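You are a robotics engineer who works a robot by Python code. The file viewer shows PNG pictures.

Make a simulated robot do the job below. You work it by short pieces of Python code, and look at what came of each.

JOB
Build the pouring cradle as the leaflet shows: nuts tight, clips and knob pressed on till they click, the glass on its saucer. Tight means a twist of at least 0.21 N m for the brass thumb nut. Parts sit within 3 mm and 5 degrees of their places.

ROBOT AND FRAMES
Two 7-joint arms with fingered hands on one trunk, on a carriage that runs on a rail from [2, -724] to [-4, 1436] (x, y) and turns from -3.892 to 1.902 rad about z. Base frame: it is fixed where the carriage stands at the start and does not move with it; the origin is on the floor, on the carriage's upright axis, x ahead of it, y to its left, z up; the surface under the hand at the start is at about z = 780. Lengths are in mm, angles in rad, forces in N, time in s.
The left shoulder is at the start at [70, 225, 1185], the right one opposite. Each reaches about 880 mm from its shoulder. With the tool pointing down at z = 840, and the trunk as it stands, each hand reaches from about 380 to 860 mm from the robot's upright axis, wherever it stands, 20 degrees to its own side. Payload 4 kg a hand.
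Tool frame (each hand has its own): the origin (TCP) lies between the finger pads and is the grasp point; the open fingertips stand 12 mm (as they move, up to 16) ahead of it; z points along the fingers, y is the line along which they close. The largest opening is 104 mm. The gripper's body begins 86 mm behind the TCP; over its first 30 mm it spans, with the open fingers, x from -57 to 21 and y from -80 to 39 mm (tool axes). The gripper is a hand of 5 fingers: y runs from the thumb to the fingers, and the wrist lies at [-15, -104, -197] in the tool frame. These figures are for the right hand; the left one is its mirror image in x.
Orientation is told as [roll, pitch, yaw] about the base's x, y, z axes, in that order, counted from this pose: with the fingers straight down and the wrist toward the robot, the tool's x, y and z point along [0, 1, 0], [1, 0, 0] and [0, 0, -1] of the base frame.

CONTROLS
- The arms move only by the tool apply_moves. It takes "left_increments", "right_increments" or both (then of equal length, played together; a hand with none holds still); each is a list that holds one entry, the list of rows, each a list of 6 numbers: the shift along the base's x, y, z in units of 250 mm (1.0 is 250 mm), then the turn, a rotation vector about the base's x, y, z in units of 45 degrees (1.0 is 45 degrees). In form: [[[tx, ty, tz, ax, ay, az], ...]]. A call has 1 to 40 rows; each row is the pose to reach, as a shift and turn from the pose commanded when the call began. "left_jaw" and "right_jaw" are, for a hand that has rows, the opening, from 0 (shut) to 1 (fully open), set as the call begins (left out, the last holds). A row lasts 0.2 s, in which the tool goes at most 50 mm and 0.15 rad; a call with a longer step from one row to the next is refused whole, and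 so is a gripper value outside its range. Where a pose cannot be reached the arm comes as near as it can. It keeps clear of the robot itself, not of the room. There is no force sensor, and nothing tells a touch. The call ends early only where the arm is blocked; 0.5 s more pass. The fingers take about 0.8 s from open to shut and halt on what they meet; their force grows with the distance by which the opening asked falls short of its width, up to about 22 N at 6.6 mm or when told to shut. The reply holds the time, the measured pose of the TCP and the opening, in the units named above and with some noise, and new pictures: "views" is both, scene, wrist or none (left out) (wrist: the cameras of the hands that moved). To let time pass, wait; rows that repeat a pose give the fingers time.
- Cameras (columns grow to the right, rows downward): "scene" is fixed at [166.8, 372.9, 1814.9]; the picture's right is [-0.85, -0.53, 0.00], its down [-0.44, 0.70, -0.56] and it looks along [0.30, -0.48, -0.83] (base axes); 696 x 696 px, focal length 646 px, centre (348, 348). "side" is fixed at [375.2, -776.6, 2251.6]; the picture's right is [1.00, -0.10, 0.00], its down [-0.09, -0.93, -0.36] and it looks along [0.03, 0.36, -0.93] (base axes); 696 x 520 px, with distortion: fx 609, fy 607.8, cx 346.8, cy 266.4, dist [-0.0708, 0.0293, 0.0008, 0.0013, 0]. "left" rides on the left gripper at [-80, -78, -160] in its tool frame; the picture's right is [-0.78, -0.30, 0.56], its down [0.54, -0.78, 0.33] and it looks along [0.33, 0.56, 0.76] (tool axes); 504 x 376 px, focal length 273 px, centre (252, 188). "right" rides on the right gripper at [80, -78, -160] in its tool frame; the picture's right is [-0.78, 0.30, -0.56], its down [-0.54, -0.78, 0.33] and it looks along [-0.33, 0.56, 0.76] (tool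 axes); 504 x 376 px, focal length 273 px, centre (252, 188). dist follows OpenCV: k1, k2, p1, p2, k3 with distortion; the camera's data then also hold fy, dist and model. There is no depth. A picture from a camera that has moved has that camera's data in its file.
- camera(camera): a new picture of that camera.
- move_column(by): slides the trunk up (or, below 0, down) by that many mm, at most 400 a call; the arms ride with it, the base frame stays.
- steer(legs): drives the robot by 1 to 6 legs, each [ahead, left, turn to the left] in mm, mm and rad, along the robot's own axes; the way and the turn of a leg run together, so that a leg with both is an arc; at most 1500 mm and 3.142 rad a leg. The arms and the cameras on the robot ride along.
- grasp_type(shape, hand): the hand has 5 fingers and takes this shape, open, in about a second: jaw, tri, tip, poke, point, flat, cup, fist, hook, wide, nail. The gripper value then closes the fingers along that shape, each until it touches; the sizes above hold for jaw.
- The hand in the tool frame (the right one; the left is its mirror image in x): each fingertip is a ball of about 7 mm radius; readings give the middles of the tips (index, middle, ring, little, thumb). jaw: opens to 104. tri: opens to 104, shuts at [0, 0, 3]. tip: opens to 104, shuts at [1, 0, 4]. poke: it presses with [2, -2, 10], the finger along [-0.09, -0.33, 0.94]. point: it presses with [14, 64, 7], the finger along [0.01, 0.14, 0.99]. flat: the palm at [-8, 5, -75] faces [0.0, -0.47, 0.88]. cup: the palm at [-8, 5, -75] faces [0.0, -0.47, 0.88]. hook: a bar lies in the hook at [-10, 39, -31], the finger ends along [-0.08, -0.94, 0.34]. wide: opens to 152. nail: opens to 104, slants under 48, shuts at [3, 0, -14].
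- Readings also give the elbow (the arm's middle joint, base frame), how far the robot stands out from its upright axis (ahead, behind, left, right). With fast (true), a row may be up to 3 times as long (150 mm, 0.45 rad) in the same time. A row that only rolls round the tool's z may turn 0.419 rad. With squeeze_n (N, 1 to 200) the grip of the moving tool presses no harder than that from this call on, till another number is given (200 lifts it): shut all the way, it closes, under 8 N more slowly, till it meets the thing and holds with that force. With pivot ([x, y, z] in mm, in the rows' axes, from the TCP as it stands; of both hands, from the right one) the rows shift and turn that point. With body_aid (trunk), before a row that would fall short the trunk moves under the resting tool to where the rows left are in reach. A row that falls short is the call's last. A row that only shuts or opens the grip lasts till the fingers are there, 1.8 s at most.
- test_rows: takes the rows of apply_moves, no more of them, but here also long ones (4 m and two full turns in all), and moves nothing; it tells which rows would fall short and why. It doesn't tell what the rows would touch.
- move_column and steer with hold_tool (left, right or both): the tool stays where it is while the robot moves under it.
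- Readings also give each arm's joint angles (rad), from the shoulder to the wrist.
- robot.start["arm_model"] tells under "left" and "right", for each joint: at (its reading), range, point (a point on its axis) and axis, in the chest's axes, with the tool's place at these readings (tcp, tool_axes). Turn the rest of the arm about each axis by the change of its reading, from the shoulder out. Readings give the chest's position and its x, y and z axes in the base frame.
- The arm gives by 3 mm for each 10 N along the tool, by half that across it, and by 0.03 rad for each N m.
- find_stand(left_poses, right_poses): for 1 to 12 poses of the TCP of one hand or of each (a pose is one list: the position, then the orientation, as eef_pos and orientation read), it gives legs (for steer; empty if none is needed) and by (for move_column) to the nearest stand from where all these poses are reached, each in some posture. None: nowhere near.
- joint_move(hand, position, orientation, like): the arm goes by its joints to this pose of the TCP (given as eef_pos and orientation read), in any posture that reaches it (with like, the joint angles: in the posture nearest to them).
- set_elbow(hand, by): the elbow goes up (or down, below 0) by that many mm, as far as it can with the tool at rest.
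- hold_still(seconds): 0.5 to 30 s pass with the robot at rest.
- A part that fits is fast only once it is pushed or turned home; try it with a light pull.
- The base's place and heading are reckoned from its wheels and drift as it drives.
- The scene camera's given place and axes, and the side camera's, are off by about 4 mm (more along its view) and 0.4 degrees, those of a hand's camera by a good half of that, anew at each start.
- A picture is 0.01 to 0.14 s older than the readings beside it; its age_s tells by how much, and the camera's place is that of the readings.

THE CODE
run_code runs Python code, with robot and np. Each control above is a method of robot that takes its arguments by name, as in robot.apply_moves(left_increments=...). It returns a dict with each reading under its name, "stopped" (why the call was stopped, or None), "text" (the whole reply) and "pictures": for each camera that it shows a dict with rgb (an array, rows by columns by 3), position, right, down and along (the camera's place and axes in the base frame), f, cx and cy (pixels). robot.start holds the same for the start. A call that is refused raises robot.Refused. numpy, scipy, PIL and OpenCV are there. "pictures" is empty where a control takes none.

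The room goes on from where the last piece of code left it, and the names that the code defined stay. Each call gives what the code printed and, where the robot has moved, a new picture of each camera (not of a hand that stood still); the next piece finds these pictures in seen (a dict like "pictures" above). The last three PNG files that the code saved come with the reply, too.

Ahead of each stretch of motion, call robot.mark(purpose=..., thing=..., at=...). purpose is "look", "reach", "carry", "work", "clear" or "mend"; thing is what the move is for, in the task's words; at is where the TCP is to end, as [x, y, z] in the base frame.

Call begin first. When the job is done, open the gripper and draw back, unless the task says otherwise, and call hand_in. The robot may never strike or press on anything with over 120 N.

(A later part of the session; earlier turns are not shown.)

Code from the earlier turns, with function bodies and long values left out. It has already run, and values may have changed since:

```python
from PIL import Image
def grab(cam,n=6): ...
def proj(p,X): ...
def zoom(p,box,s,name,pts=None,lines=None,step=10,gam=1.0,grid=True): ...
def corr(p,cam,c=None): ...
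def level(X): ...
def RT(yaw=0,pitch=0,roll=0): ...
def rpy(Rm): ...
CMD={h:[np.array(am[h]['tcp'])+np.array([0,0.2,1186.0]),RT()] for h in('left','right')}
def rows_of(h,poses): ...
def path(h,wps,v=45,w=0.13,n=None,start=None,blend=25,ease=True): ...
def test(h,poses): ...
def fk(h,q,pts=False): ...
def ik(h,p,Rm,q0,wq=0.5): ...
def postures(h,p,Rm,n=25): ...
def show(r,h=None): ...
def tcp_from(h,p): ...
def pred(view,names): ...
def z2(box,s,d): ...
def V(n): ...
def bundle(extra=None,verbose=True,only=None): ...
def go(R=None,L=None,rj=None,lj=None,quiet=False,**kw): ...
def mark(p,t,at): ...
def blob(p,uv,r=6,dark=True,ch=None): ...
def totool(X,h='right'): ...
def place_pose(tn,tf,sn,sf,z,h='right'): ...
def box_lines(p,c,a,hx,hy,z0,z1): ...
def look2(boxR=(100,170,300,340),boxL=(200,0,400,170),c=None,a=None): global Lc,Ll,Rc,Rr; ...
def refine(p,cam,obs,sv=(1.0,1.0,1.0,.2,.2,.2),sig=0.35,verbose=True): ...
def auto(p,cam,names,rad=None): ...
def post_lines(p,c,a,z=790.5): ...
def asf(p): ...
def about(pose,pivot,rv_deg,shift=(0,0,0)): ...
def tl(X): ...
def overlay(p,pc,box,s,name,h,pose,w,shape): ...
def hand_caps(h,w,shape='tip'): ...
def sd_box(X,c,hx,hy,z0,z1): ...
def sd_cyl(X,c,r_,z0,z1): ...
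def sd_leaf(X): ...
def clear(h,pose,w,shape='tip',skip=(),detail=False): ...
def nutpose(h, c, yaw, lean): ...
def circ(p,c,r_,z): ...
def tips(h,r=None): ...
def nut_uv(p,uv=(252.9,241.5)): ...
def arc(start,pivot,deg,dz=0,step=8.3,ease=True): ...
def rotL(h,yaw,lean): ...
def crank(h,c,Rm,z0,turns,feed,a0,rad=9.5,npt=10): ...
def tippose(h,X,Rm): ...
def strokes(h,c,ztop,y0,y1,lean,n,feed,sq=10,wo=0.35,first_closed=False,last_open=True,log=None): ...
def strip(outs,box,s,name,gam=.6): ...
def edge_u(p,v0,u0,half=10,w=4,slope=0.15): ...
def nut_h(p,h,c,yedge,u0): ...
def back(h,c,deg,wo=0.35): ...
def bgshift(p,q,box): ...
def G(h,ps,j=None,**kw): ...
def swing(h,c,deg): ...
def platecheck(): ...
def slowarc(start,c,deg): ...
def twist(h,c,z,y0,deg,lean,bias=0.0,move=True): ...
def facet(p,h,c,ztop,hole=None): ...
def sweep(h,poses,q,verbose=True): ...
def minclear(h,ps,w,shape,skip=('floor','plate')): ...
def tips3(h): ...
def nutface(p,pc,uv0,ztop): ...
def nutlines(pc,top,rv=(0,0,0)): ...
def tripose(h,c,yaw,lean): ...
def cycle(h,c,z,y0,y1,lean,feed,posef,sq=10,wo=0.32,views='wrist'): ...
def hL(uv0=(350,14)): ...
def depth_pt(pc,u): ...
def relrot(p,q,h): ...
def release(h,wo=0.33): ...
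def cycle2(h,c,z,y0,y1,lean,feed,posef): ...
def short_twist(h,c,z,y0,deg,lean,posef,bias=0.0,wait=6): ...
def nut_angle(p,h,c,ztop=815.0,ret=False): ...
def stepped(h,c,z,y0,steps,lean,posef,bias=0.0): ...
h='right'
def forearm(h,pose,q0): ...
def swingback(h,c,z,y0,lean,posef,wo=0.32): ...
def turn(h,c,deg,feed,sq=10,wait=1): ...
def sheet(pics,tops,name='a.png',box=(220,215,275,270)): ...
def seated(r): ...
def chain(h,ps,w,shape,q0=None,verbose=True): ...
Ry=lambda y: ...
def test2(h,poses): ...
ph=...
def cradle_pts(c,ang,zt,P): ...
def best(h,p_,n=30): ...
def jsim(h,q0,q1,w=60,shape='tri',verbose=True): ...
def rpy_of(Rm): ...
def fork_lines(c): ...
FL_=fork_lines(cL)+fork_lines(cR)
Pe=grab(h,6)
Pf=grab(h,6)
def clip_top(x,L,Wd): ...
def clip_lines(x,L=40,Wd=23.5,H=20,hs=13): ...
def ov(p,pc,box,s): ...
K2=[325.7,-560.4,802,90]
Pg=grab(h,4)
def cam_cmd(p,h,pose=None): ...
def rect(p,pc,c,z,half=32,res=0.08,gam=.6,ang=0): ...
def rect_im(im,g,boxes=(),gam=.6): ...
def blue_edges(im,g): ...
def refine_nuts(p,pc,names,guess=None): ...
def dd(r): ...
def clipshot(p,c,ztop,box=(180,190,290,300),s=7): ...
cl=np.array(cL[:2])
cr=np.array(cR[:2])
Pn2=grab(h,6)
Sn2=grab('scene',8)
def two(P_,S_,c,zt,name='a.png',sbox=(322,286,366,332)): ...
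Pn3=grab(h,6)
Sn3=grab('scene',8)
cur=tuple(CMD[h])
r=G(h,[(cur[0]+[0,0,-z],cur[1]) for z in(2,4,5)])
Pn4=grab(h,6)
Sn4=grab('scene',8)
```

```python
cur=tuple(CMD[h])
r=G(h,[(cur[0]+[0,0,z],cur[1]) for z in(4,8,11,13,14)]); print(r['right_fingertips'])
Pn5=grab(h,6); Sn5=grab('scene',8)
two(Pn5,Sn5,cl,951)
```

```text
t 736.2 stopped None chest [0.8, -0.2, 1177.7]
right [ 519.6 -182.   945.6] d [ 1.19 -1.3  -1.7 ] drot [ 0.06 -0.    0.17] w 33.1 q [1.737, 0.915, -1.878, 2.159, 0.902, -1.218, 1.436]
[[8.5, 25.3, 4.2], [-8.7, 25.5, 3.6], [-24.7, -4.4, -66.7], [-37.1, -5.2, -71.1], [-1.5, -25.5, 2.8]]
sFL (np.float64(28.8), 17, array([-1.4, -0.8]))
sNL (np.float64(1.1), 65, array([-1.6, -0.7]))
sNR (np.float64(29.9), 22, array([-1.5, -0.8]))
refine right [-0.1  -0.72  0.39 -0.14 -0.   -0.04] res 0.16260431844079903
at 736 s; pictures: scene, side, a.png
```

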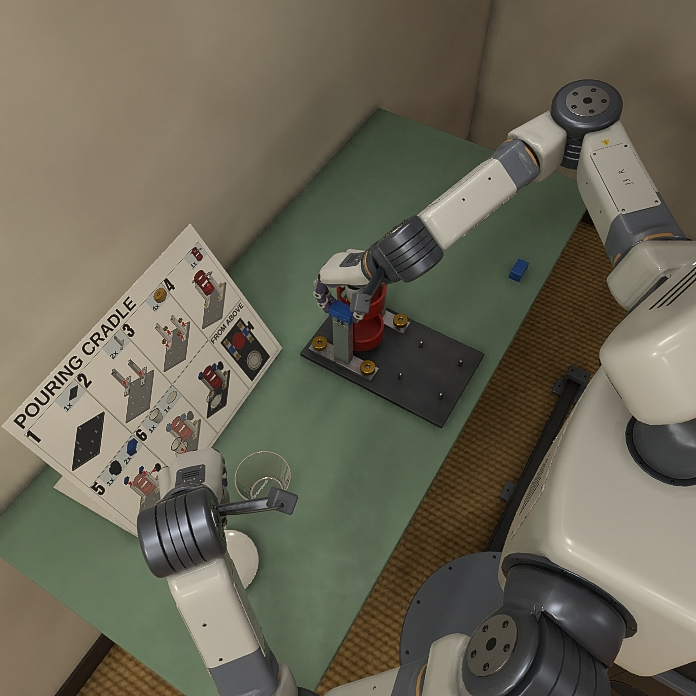

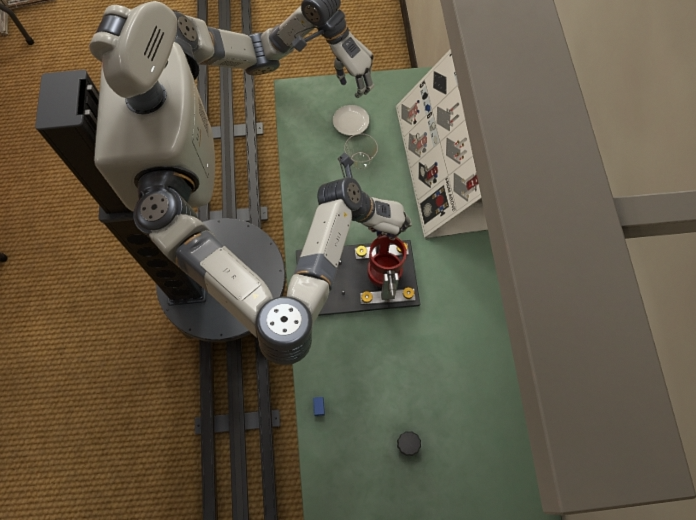

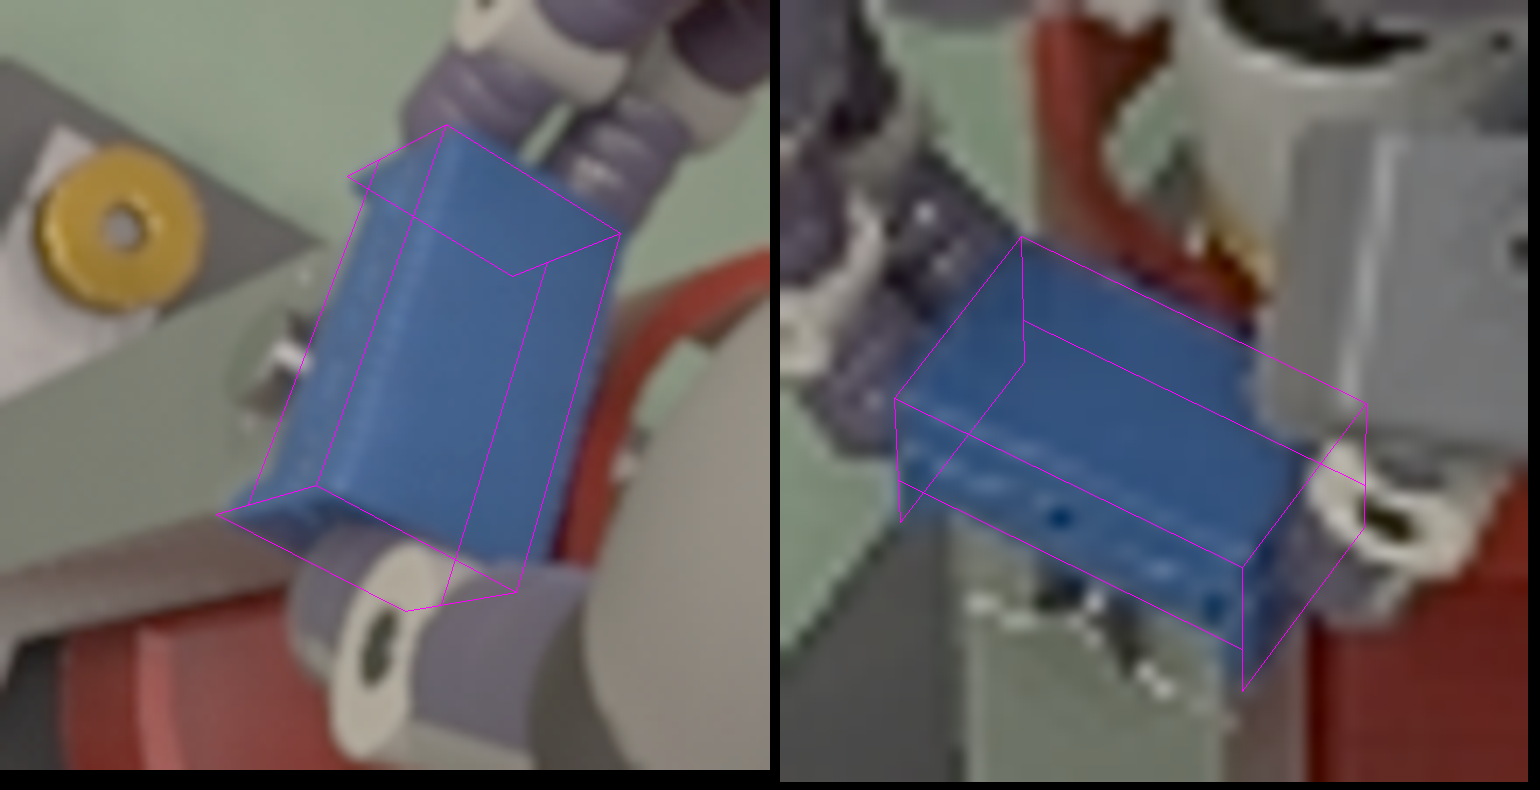

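```python
cur=tuple(CMD[h])
pk=tripose(h,[K2[0],K2[1],794.3],K2[3],0)
w1=[(cur[0]+[0,0,40],cur[1]),(np.array([450,-290,1000.]),RT(28)),(np.array([345,-520,900.]),RT(78)),(pk[0]+[0,0,40],pk[1])]
st=(cur[0]-[0,0,1.5],cur[1])
p1=path(h,w1,v=44,w=.14,start=st,blend=16); print(minclear(h,p1[2:],58,'tri')); t_=test2(h,p1+[pk]); print(t_[:60])
mark('clear','blue clip',cur[0]+[0,0,40])
r=G(h,[st,st],0.56,quiet=True)
mark('reach','blue clip',pk[0])
r=G(h,p1)
Pk=grab(h,6); Pkc=corr(Pk,h)
zoom(Pk,(185,205,275,295),10,'a.png',gam=.6,lines=[proj(Pkc,L) for L in clip_lines(K2,hs=13.5,H=20.5)],grid=False)
S5=grab('scene',10); zoom(S5,(315,245,415,365),7,'b.png',gam=.8,lines=[proj(corr(S5,'scene'),L) for L in clip_lines([*cl,951,0],hs=13.5,H=20.5)],grid=False)
```

```text
(np.float64(37.4), 'cradle', [9.0, 39.0, -4.0])
every row is in reach
right fingertips at the last pose, as 
t 740.6 stopped None chest [-0.0, 0.2, 1176.3]
right [ 324.9 -560.2  837.5] d [-0.8  0.2 -0.1] drot [ 0.29 -0.   -0.16] w 58.8 q [1.737, 1.642, -2.162, 1.375, 2.278, -1.396, -2.042]
at 741 s; pictures: scene, right, side, a.png, b.png
```

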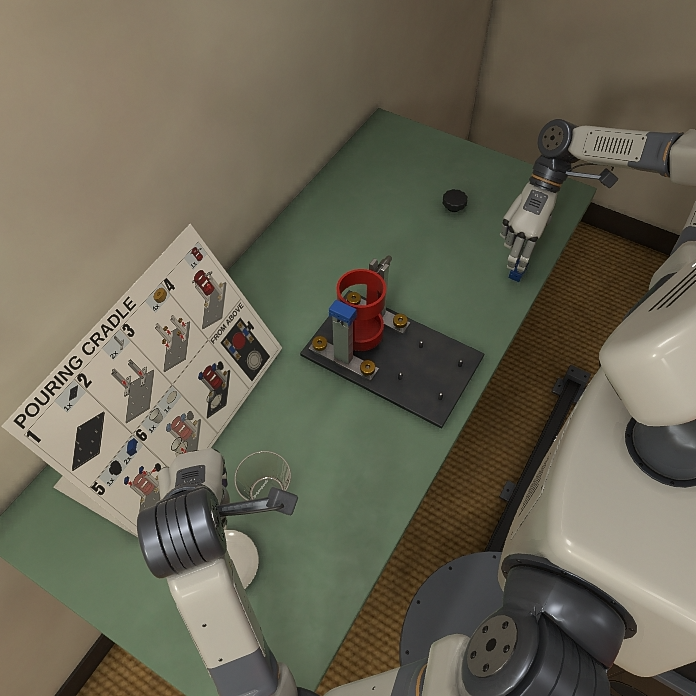

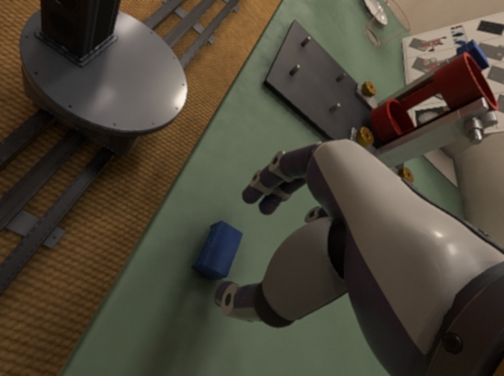

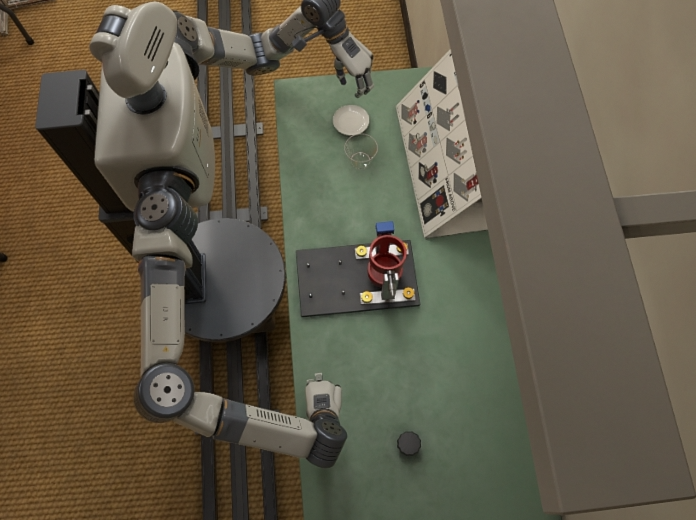

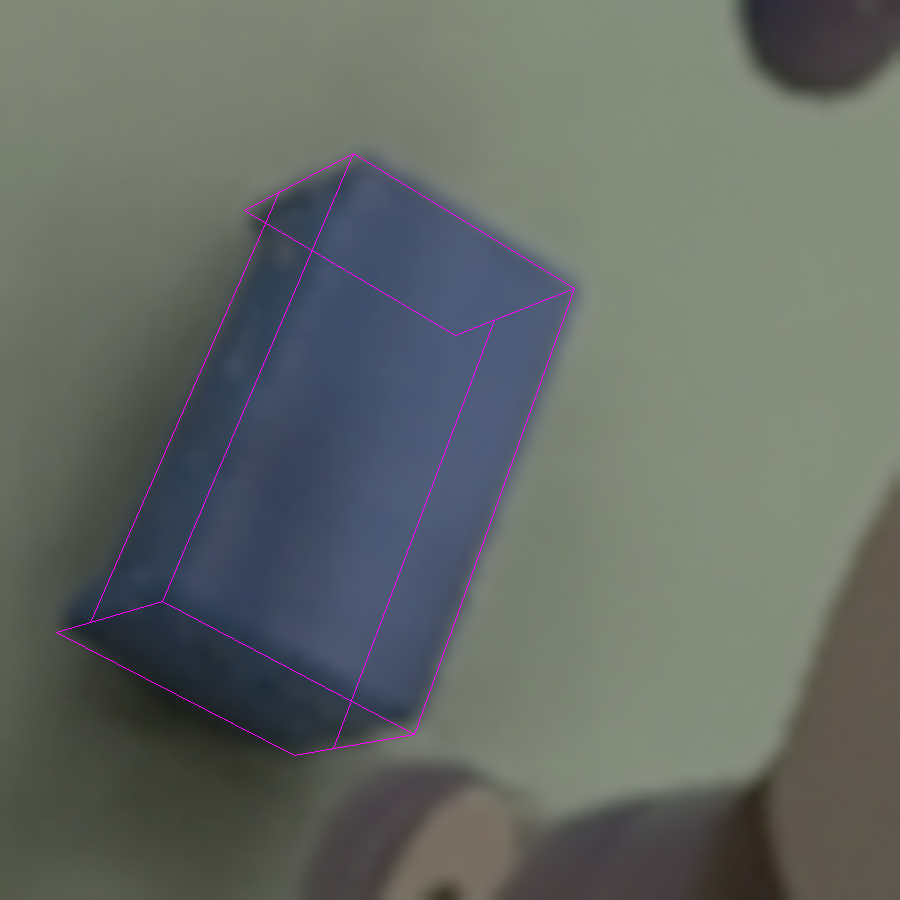

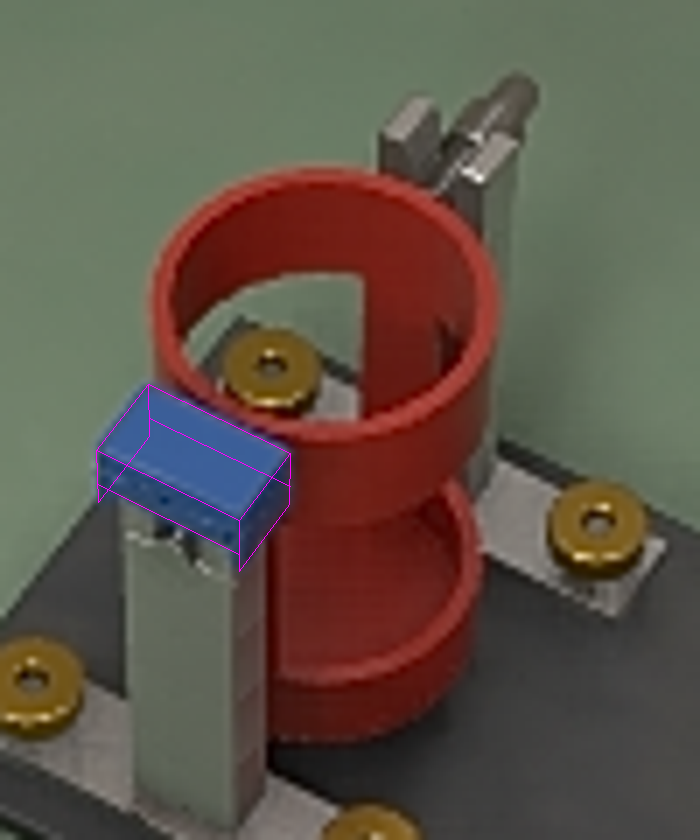

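```python
K2=[325.9,-559.8,802,89.7]
pk=tripose(h,[K2[0],K2[1],794.3],K2[3],0)
r=G(h,path(h,[(pk[0]+[0,0,20],pk[1]),pk],v=16),quiet=True)
r=G(h,[pk]*4,0.0,squeeze_n=200); print(r['right_fingertips'])
Pk2=grab(h,4)
if 31<r['right_width']<38:
    hv=tripose(h,[cr[0]-0.3,cr[1]+0.2,963],-0.6,0)
    mark('carry','blue clip',hv[0]-[0,0,20])
    lift=[(pk[0]+[0,0,k],pk[1]) for k in(3,10)]
    w2=[(pk[0]+[0,0,45],pk[1]),(np.array([420,-445,975.]),RT(45)),(np.array([505,-325,1003.]),RT(5)),(hv[0]+[0,0,20],hv[1]),hv]
    ps=lift+path(h,w2,v=40,w=.14,start=lift[-1],blend=18)
    print(minclear(h,ps,40,'tri')); t_=test2(h,ps); print(t_[:50])
    r=G(h,ps); print(r['right_fingertips'])
    Pm=grab(h,8); Pmc=corr(Pm,h); Sm=grab('scene',10); Dm=grab('side',10); Smc=corr(Sm,'scene'); Dmc=corr(Dm,'side')
    KK=[cr[0],cr[1],970.2,0]
    zoom(Pm,(180,190,290,300),9,'a.png',gam=.6,lines=[proj(Pmc,L) for L in clip_lines(KK,hs=13.5,H=20.5)+FL_],grid=False)
    W=Image.new('RGB',(1500,800))
    W.paste(zoom(Sm,(356,238,400,284),17,None,gam=.7,lines=[proj(Smc,L) for L in clip_lines(KK,hs=13,H=20.5)+FL_],grid=False),(0,0))
    W.paste(zoom(Dm,(372,258,412,301),18,None,gam=.7,lines=[proj(Dmc,L) for L in clip_lines(KK,hs=13,H=20.5)+FL_],grid=False),(760,0)); W.save('b.png')
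```

```text
t 744.2 stopped None chest [0.2, -0.3, 1176.1]
right [ 326.2 -560.1  797.4] d [ 0.3 -0.3 -0.2] drot [ 0.06 -0.06  0.14] w 32.9 q [1.648, 1.571, -2.238, 1.318, 2.381, -1.288, -2.145]
[[9.5, 23.9, 3.8], [-8.7, 24.5, 4.5], [-25.0, -6.6, -62.4], [-36.1, -7.0, -68.9], [0.5, -26.6, 2.7]]
(np.float64(14.8), 'cradle', [9.0, 28.0, 3.0])
every row is in reach
right fingertips at the last
t 748.0 stopped None chest [-0.8, 0.1, 1178.6]
right [ 517.6 -304.6  964.9] d [-1.09  0.17 -1.4 ] drot [0.   0.11 0.08] w 32.9 q [1.655, 1.274, -1.717, 2.124, 1.023, -1.108, 1.005]
[[9.5, 23.9, 3.8], [-8.7, 24.5, 4.5], [-25.2, -4.3, -65.8], [-37.6, -5.9, -69.9], [0.5, -26.6, 2.7]]
at 748 s; pictures: scene, right, side, a.png, b.png
```

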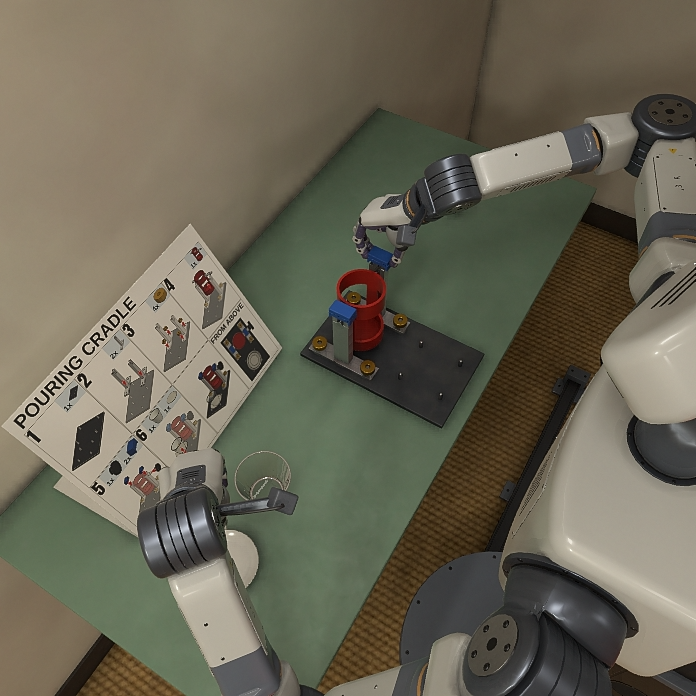

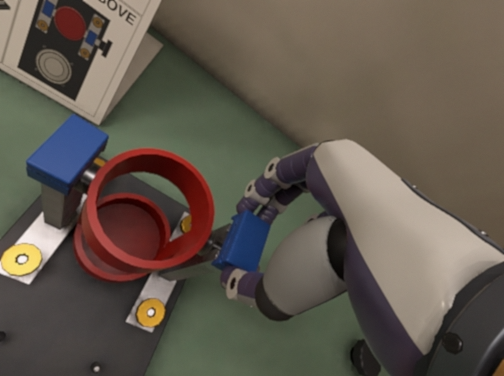

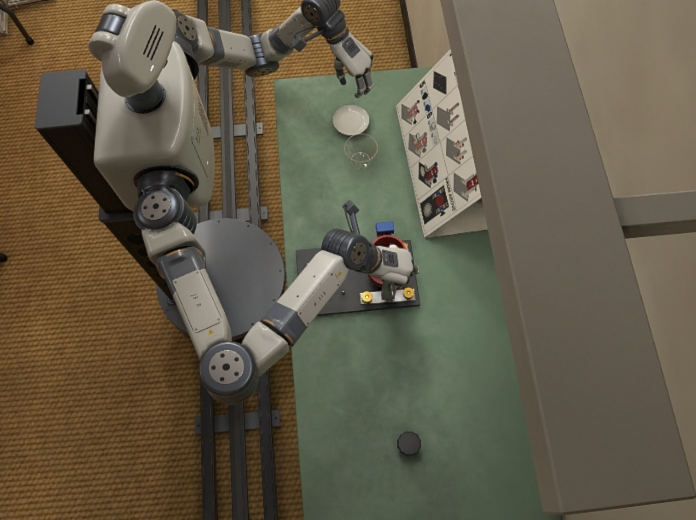

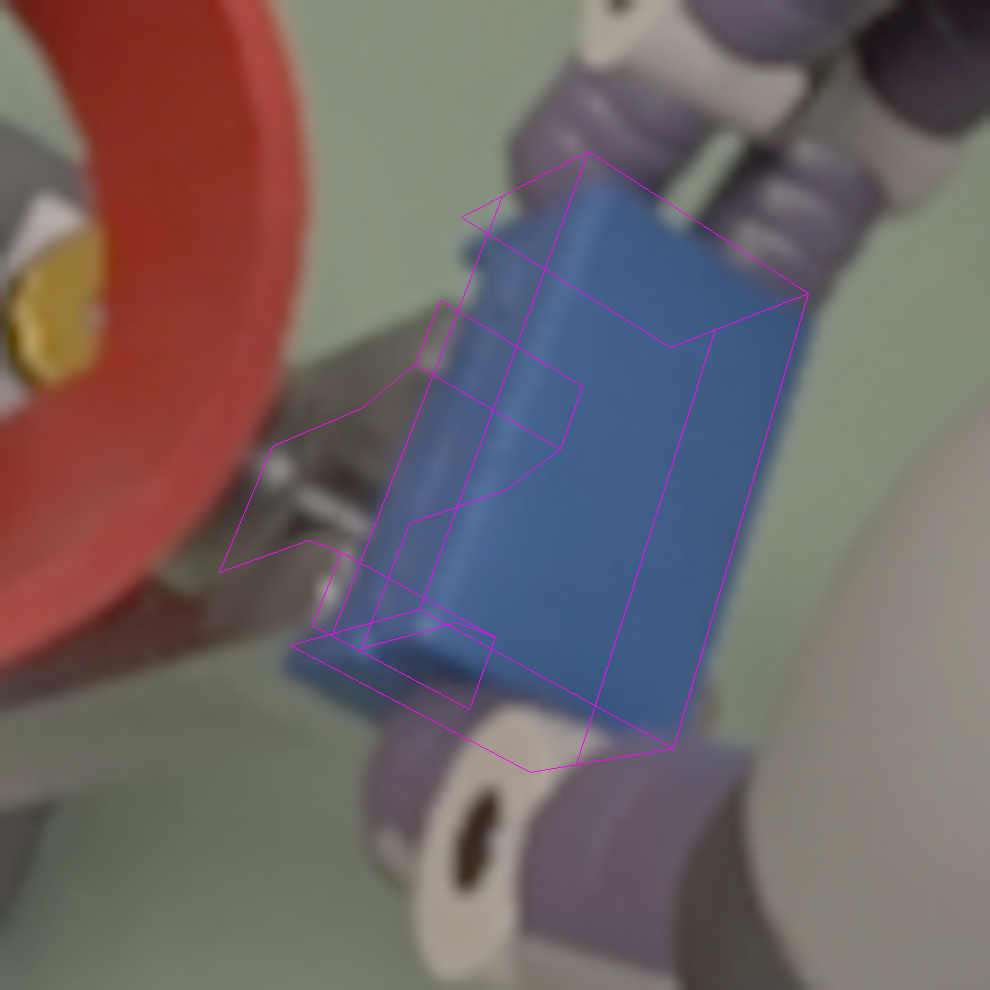

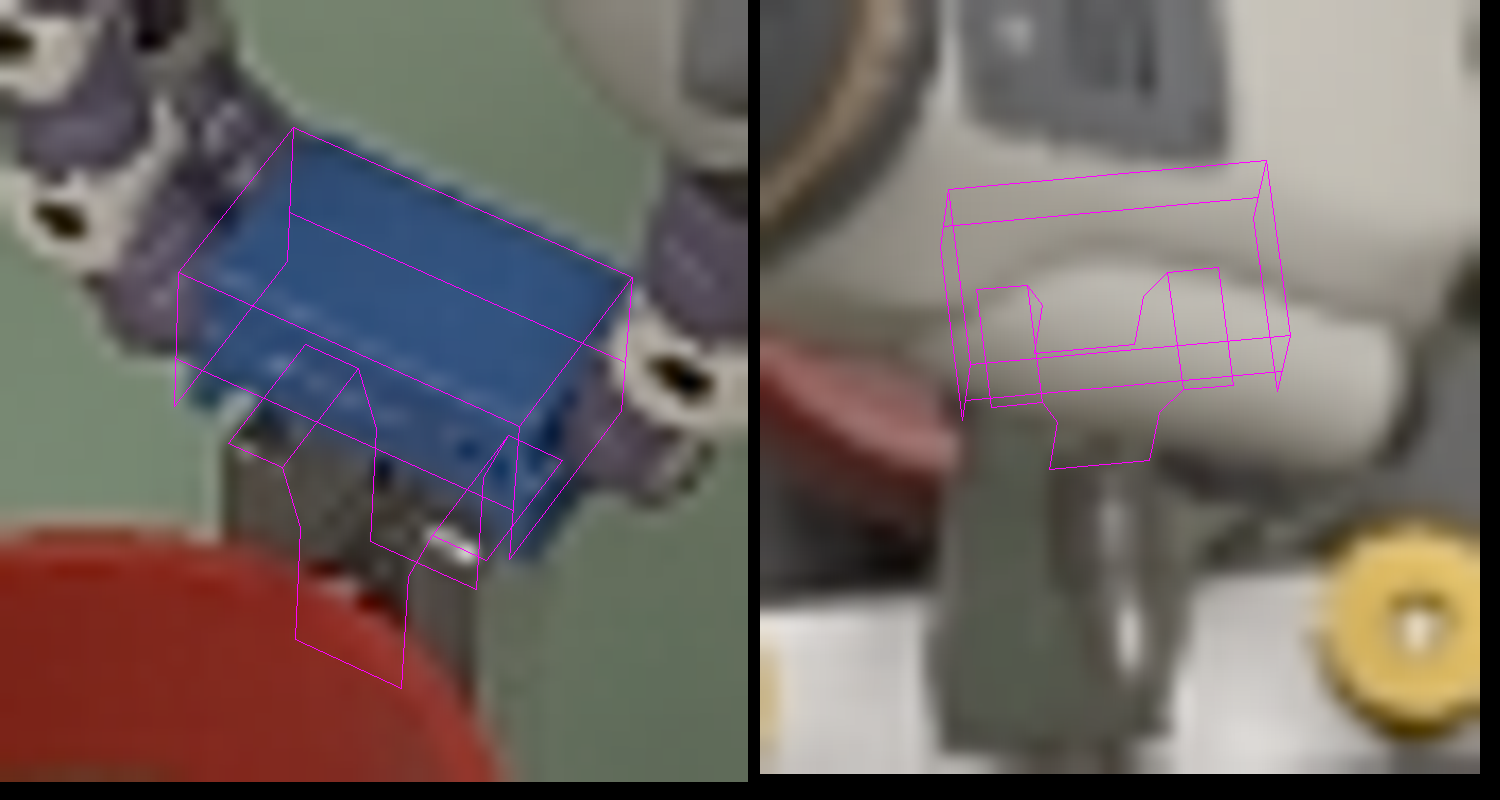

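```python
NUTS=['sNL','sNR']
Pr=refine_nuts(Pm,Pmc,NUTS)
im1,g=rect(Pm,Pr,cr,969.7); blue_edges(im1,g)
im2,g=rect(Sm,Smc,cr,969.7); blue_edges(im2,g)
W=Image.new('RGB',(1600,800)); W.paste(rect_im(im1,g,[(40,23.5)]),(0,0)); W.paste(rect_im(im2,g,[(40,23.5)]),(800,0)); W.save('a.png')
zoom(Pm,(10,100,130,240),7,'b.png',gam=.6,lines=[proj(Pr,L) for L in clip_lines([*cl,951,0],hs=13.5,H=20.5)],grid=False)
```

```text
sNL (np.float64(1.0), 62, array([-0.1,  0.6]))
sNR (np.float64(28.6), 50, array([ 0. , -0.1]))
refine right [-0.24  0.29  0.71  0.02 -0.03 -0.02] res 0.23527125743959232
right edge y=-12.62 at x=0, angle -1.15 deg 0.05
far edge x=18.68 at y=0, angle -2.37 deg 0.57
right edge y=-12.13 at x=0, angle -0.13 deg 0.18
far edge x=19.57 at y=0, angle -3.18 deg 1.17
at 748 s; pictures: a.png, b.png
```

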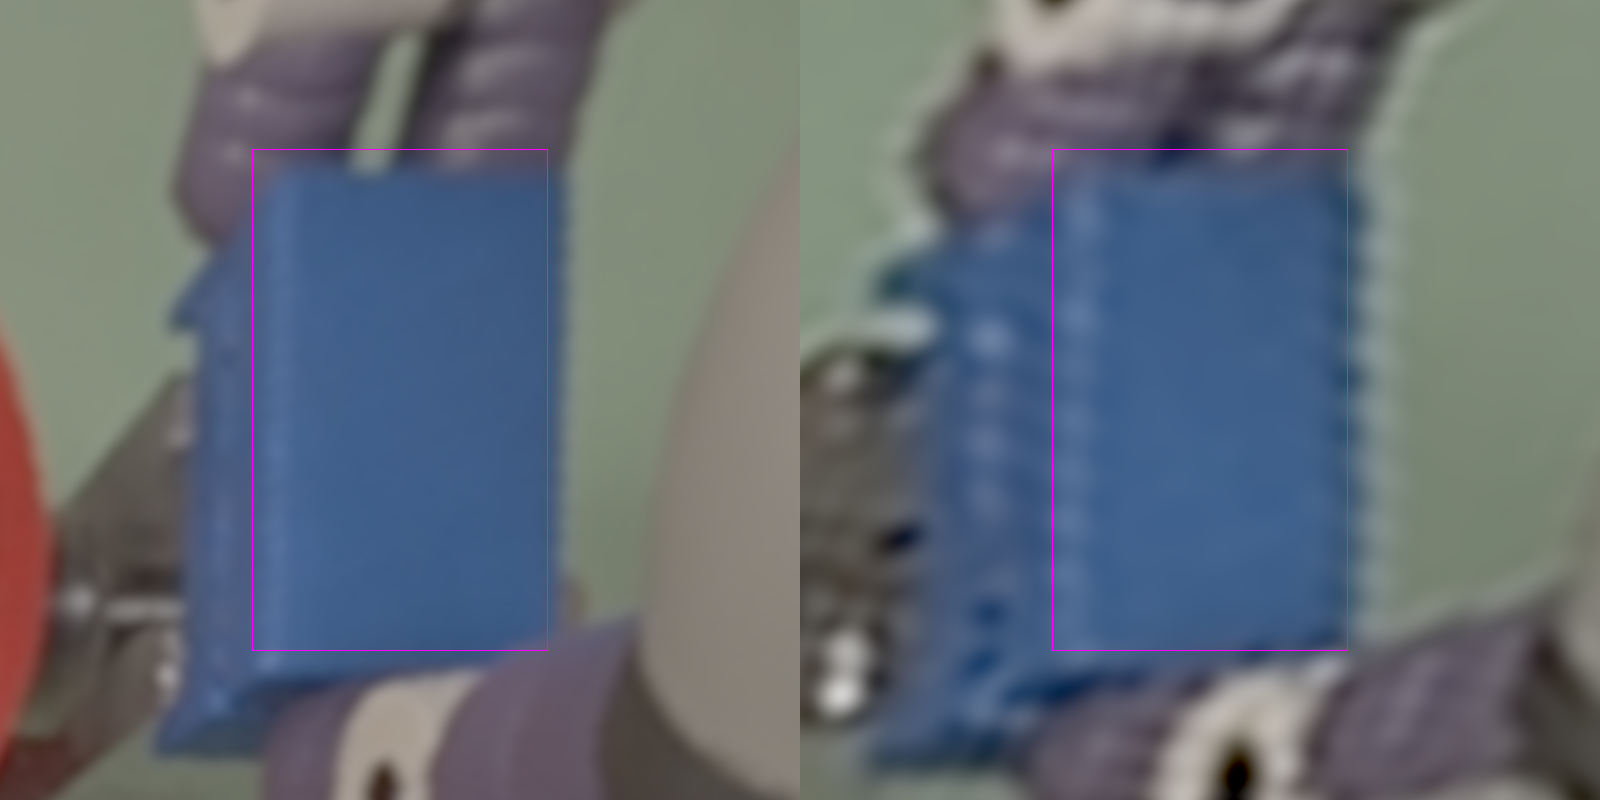

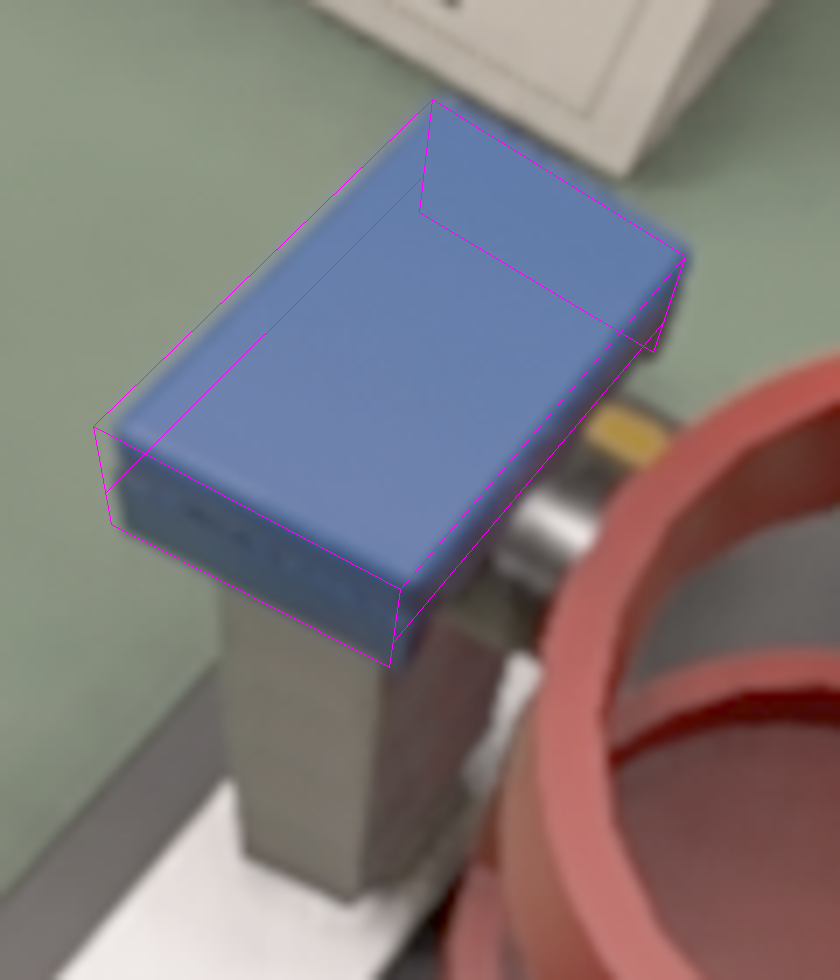

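```python
cur=tuple(CMD[h]); off=np.array([1.4,0.8,0])
mark('work','blue clip',cur[0]+off-[0,0,20])
ps=[about(cur,[*cr,0],[0,0,1.1*k],off*k+[0,0,-z]) for k,z in((.7,1.5),(1,4),(1,7),(1,10),(1,13),(1,16),(1,19),(1,21.5),(1,23))]
r=G(h,ps); print(r['right_fingertips'])
SB=(356,242,400,288)
Pn=grab(h,6); Sn=grab('scene',8); two(Pn,Sn,cr,951,sbox=SB)
```

```text
t 750.1 stopped None chest [-1.2, 0.4, 1178.7]
right [ 522.1 -304.6  945.4] d [ 2.01 -0.63  2.1 ] drot [-0.17 -0.12 -0.27] w 32.7 q [1.607, 1.269, -1.731, 2.11, 0.974, -1.058, 1.011]
[[9.5, 23.9, 3.8], [-8.7, 24.5, 4.5], [-25.2, -4.3, -65.8], [-37.6, -5.9, -69.9], [0.5, -26.6, 2.7]]
sNL (np.float64(1.3), 53, array([-1.2, -0.5]))
sNR (np.float64(29.4), 55, array([-0.9, -0.9]))
refine right [-0.29 -0.42  0.59 -0.06 -0.03 -0.14] res 0.17302746259116475
at 750 s; pictures: scene, right, side, a.png
```

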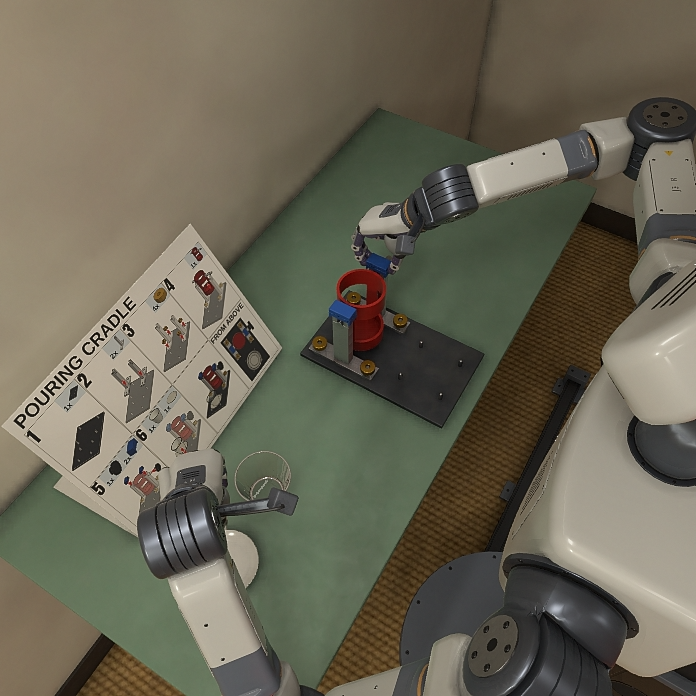

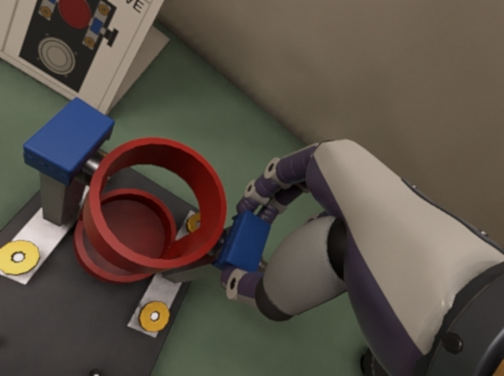

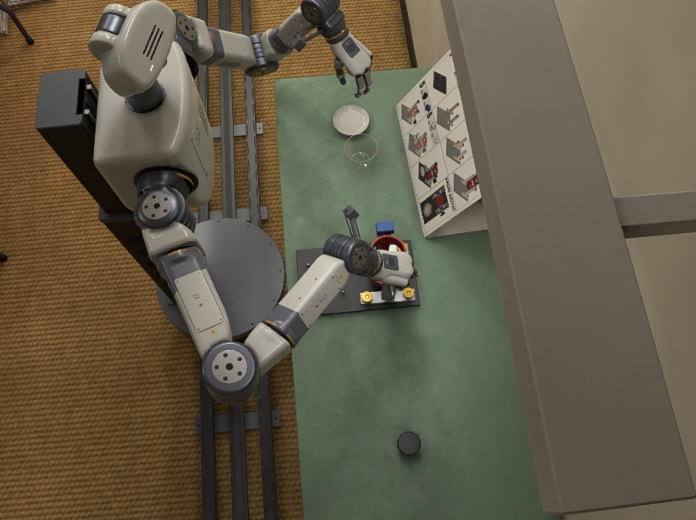

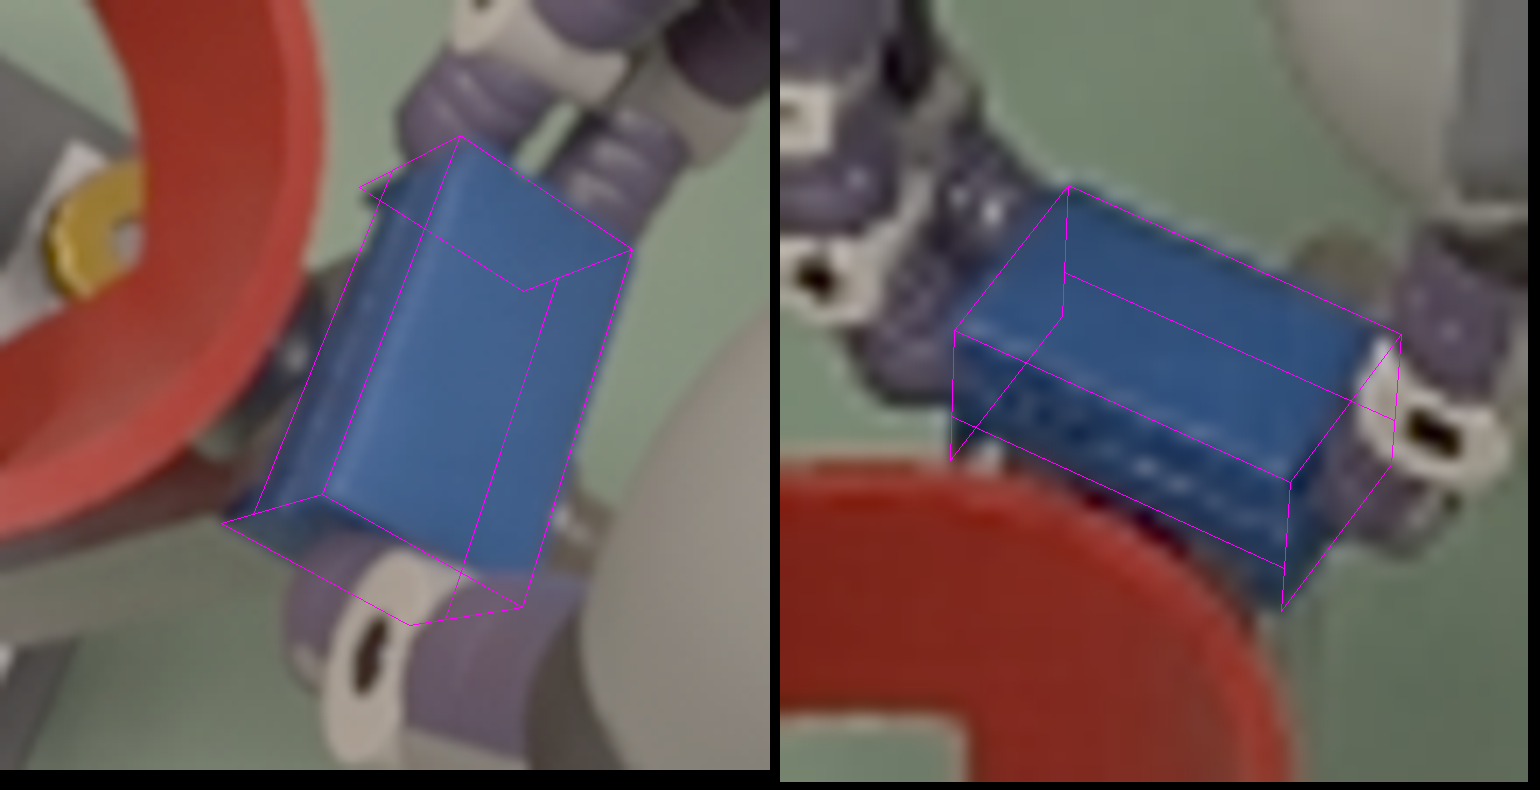

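```python
cur=tuple(CMD[h])
r=G(h,[(cur[0]+[0,0,-z],cur[1]) for z in(2.5,5,7,8)]); Pn2=grab(h,4); Sn2=grab('scene',10)
cur=tuple(CMD[h])
r=G(h,[(cur[0]+[0,0,z],cur[1]) for z in(4,8,11,13,14)]); print(r['right_fingertips'])
Pn3=grab(h,6); Sn3=grab('scene',10)
W=Image.new('RGB',(1500,520))
for i,S_ in enumerate((Sn,Sn2,Sn3)): W.paste(zoom(S_,SB,11.3,None,gam=.7,lines=[proj(corr(S_,'scene'),L) for L in clip_lines([*cr,951,0],hs=13.5,H=20.5)],grid=False),(500*i,0))
W.save('b.png')
two(Pn3,Sn3,cr,951,sbox=SB)
```

```text
t 751.1 stopped None chest [-2.5, 0.7, 1179.1]
right [ 521.1 -303.6  945.4] d [ 1.01  0.37 10.1 ] drot [-0.11 -0.52 -0.16] w 33.3 q [1.599, 1.267, -1.73, 2.107, 0.962, -1.051, 1.018]
t 752.2 stopped None chest [0.0, -0.5, 1179.2]
right [ 520.5 -303.9  947.6] d [ 0.41  0.07 -1.7 ] drot [-0.12  0.29 -0.21] w 32.7 q [1.604, 1.269, -1.723, 2.112, 0.981, -1.066, 1.007]
[[9.4, 24.0, 3.2], [-8.7, 23.7, 3.8], [-25.2, -4.3, -65.8], [-37.6, -5.9, -69.9], [-0.5, -25.1, 2.7]]
sNL (np.float64(0.6), 57, array([-0.4,  0.3]))
sNR (np.float64(29.1), 54, array([-0.4,  0.4]))
refine right [ 0.23 -0.1   0.07 -0.02 -0.05  0.  ] res 0.031049764179243766
at 752 s; pictures: scene, side, b.png, a.png
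```

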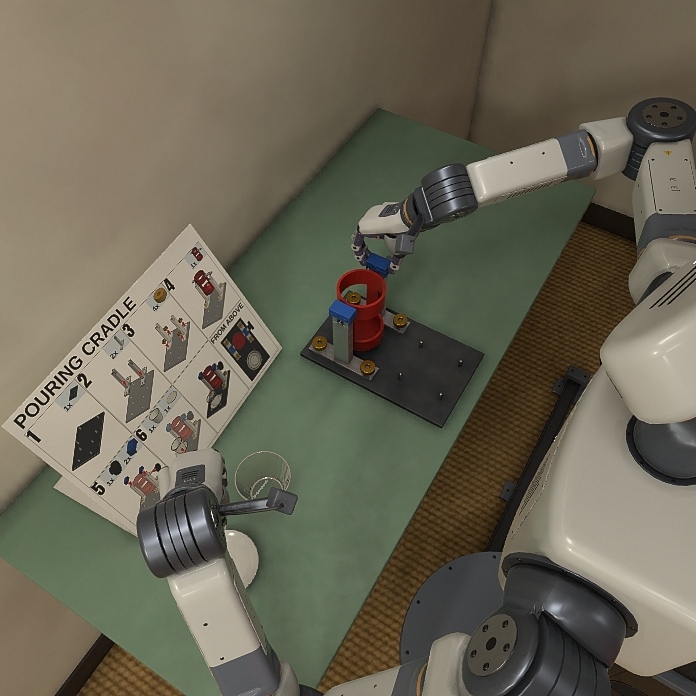

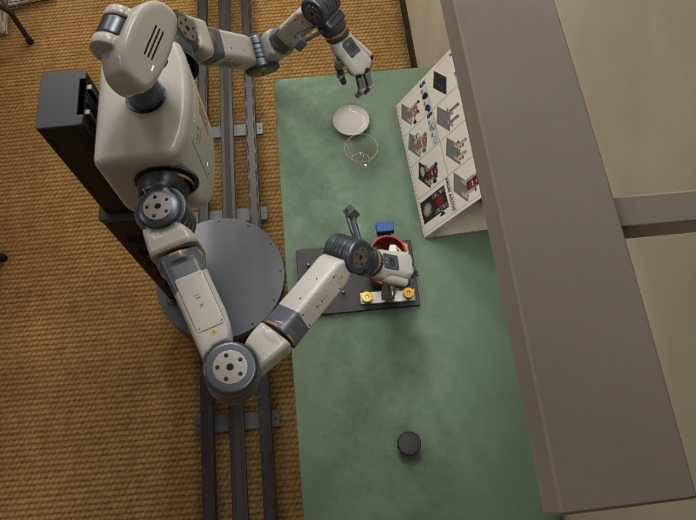

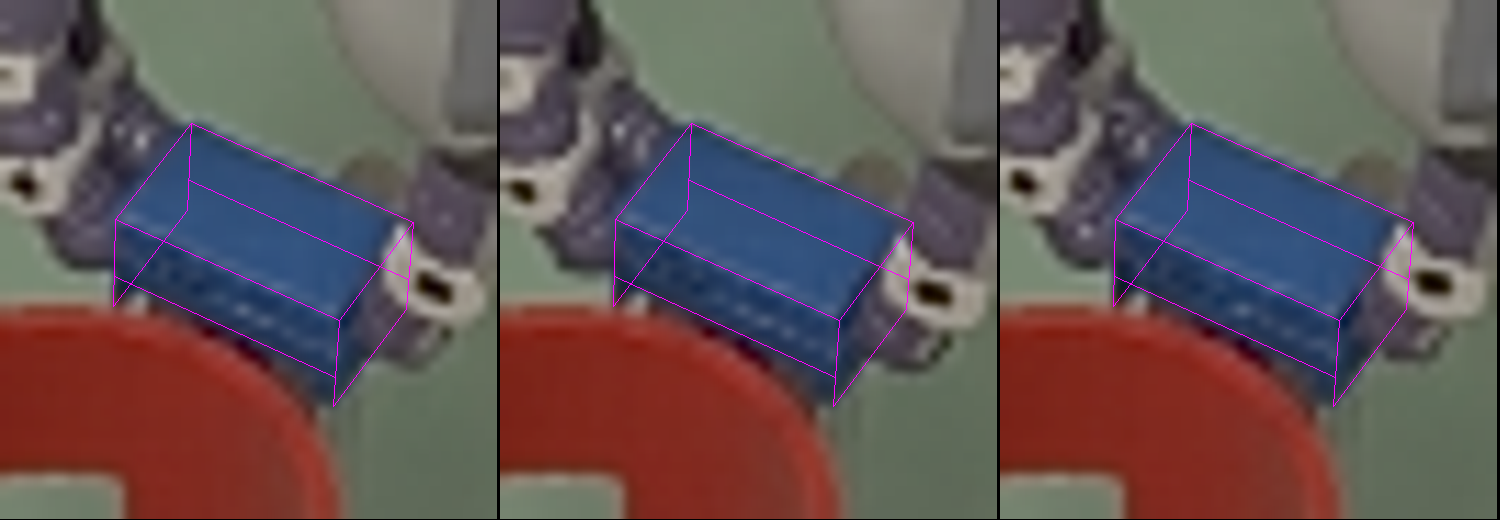

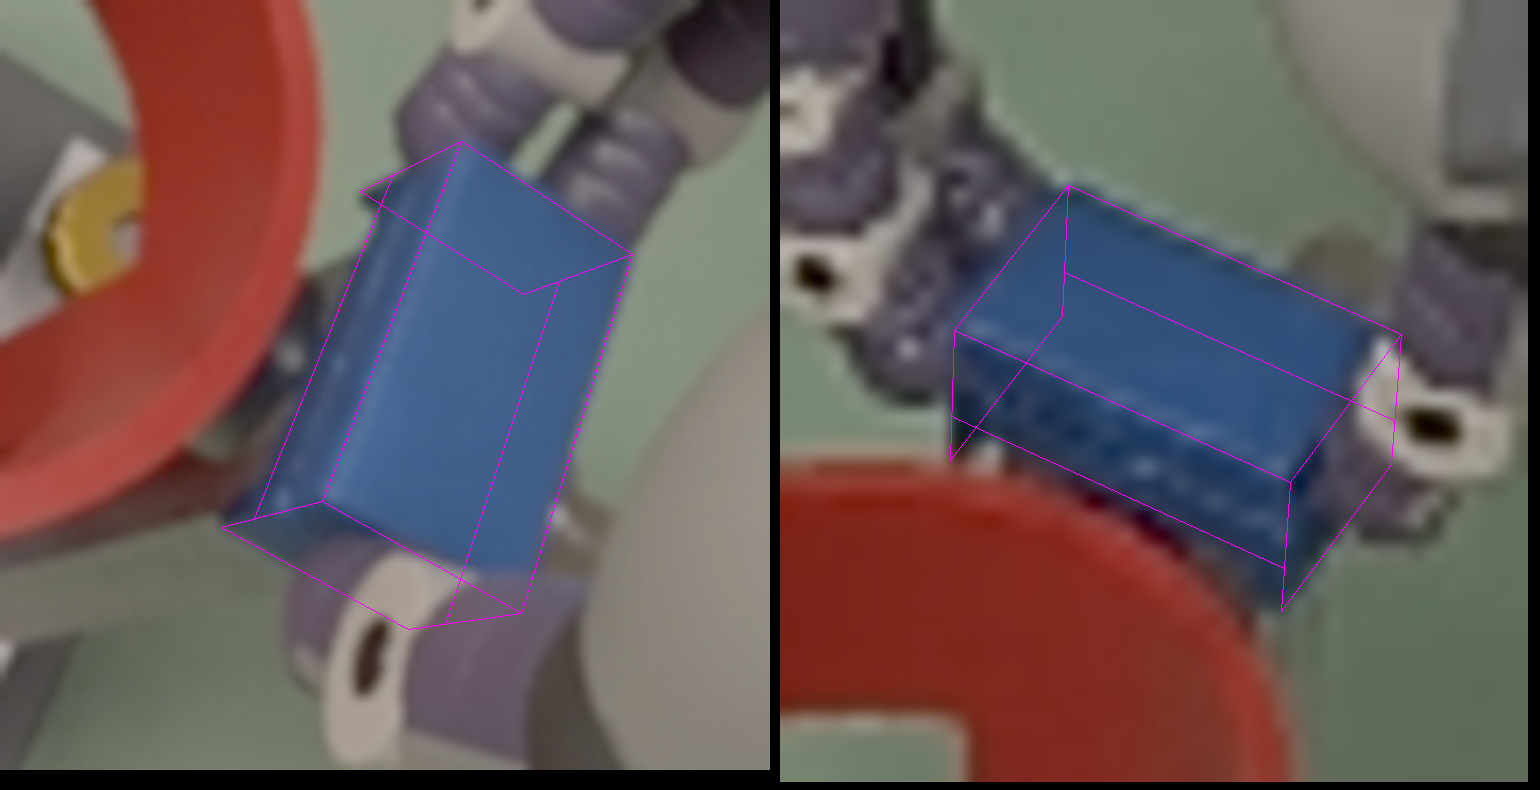

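```python
W=Image.new('RGB',(1500,1000))
W.paste(zoom(Pk,(455,95,504,155),8.3,None,gam=.6),(0,0))
W.paste(zoom(Pn4,(315,285,375,345),8.3,None,gam=.6),(420,0))
W.paste(zoom(Pg,(280,260,360,340),6.2,None,gam=.6),(930,0))
W.paste(zoom(ph,(380,95,440,150),9,None,gam=.5),(0,505))
W.paste(zoom(Pe,(305,332,355,376),10,None,gam=.5),(545,505))
W.paste(zoom(Sn3,(438,184,474,218),12,None,gam=.5),(1060,505))
W.save('a.png')
zoom(Pf,(120,0,200,60),14,'b.png',gam=.8)
zoom(S5,(368,250,400,282),25,'c.png',gam=.6)
```

```text
at 752 s; pictures: a.png, b.png, c.png
```

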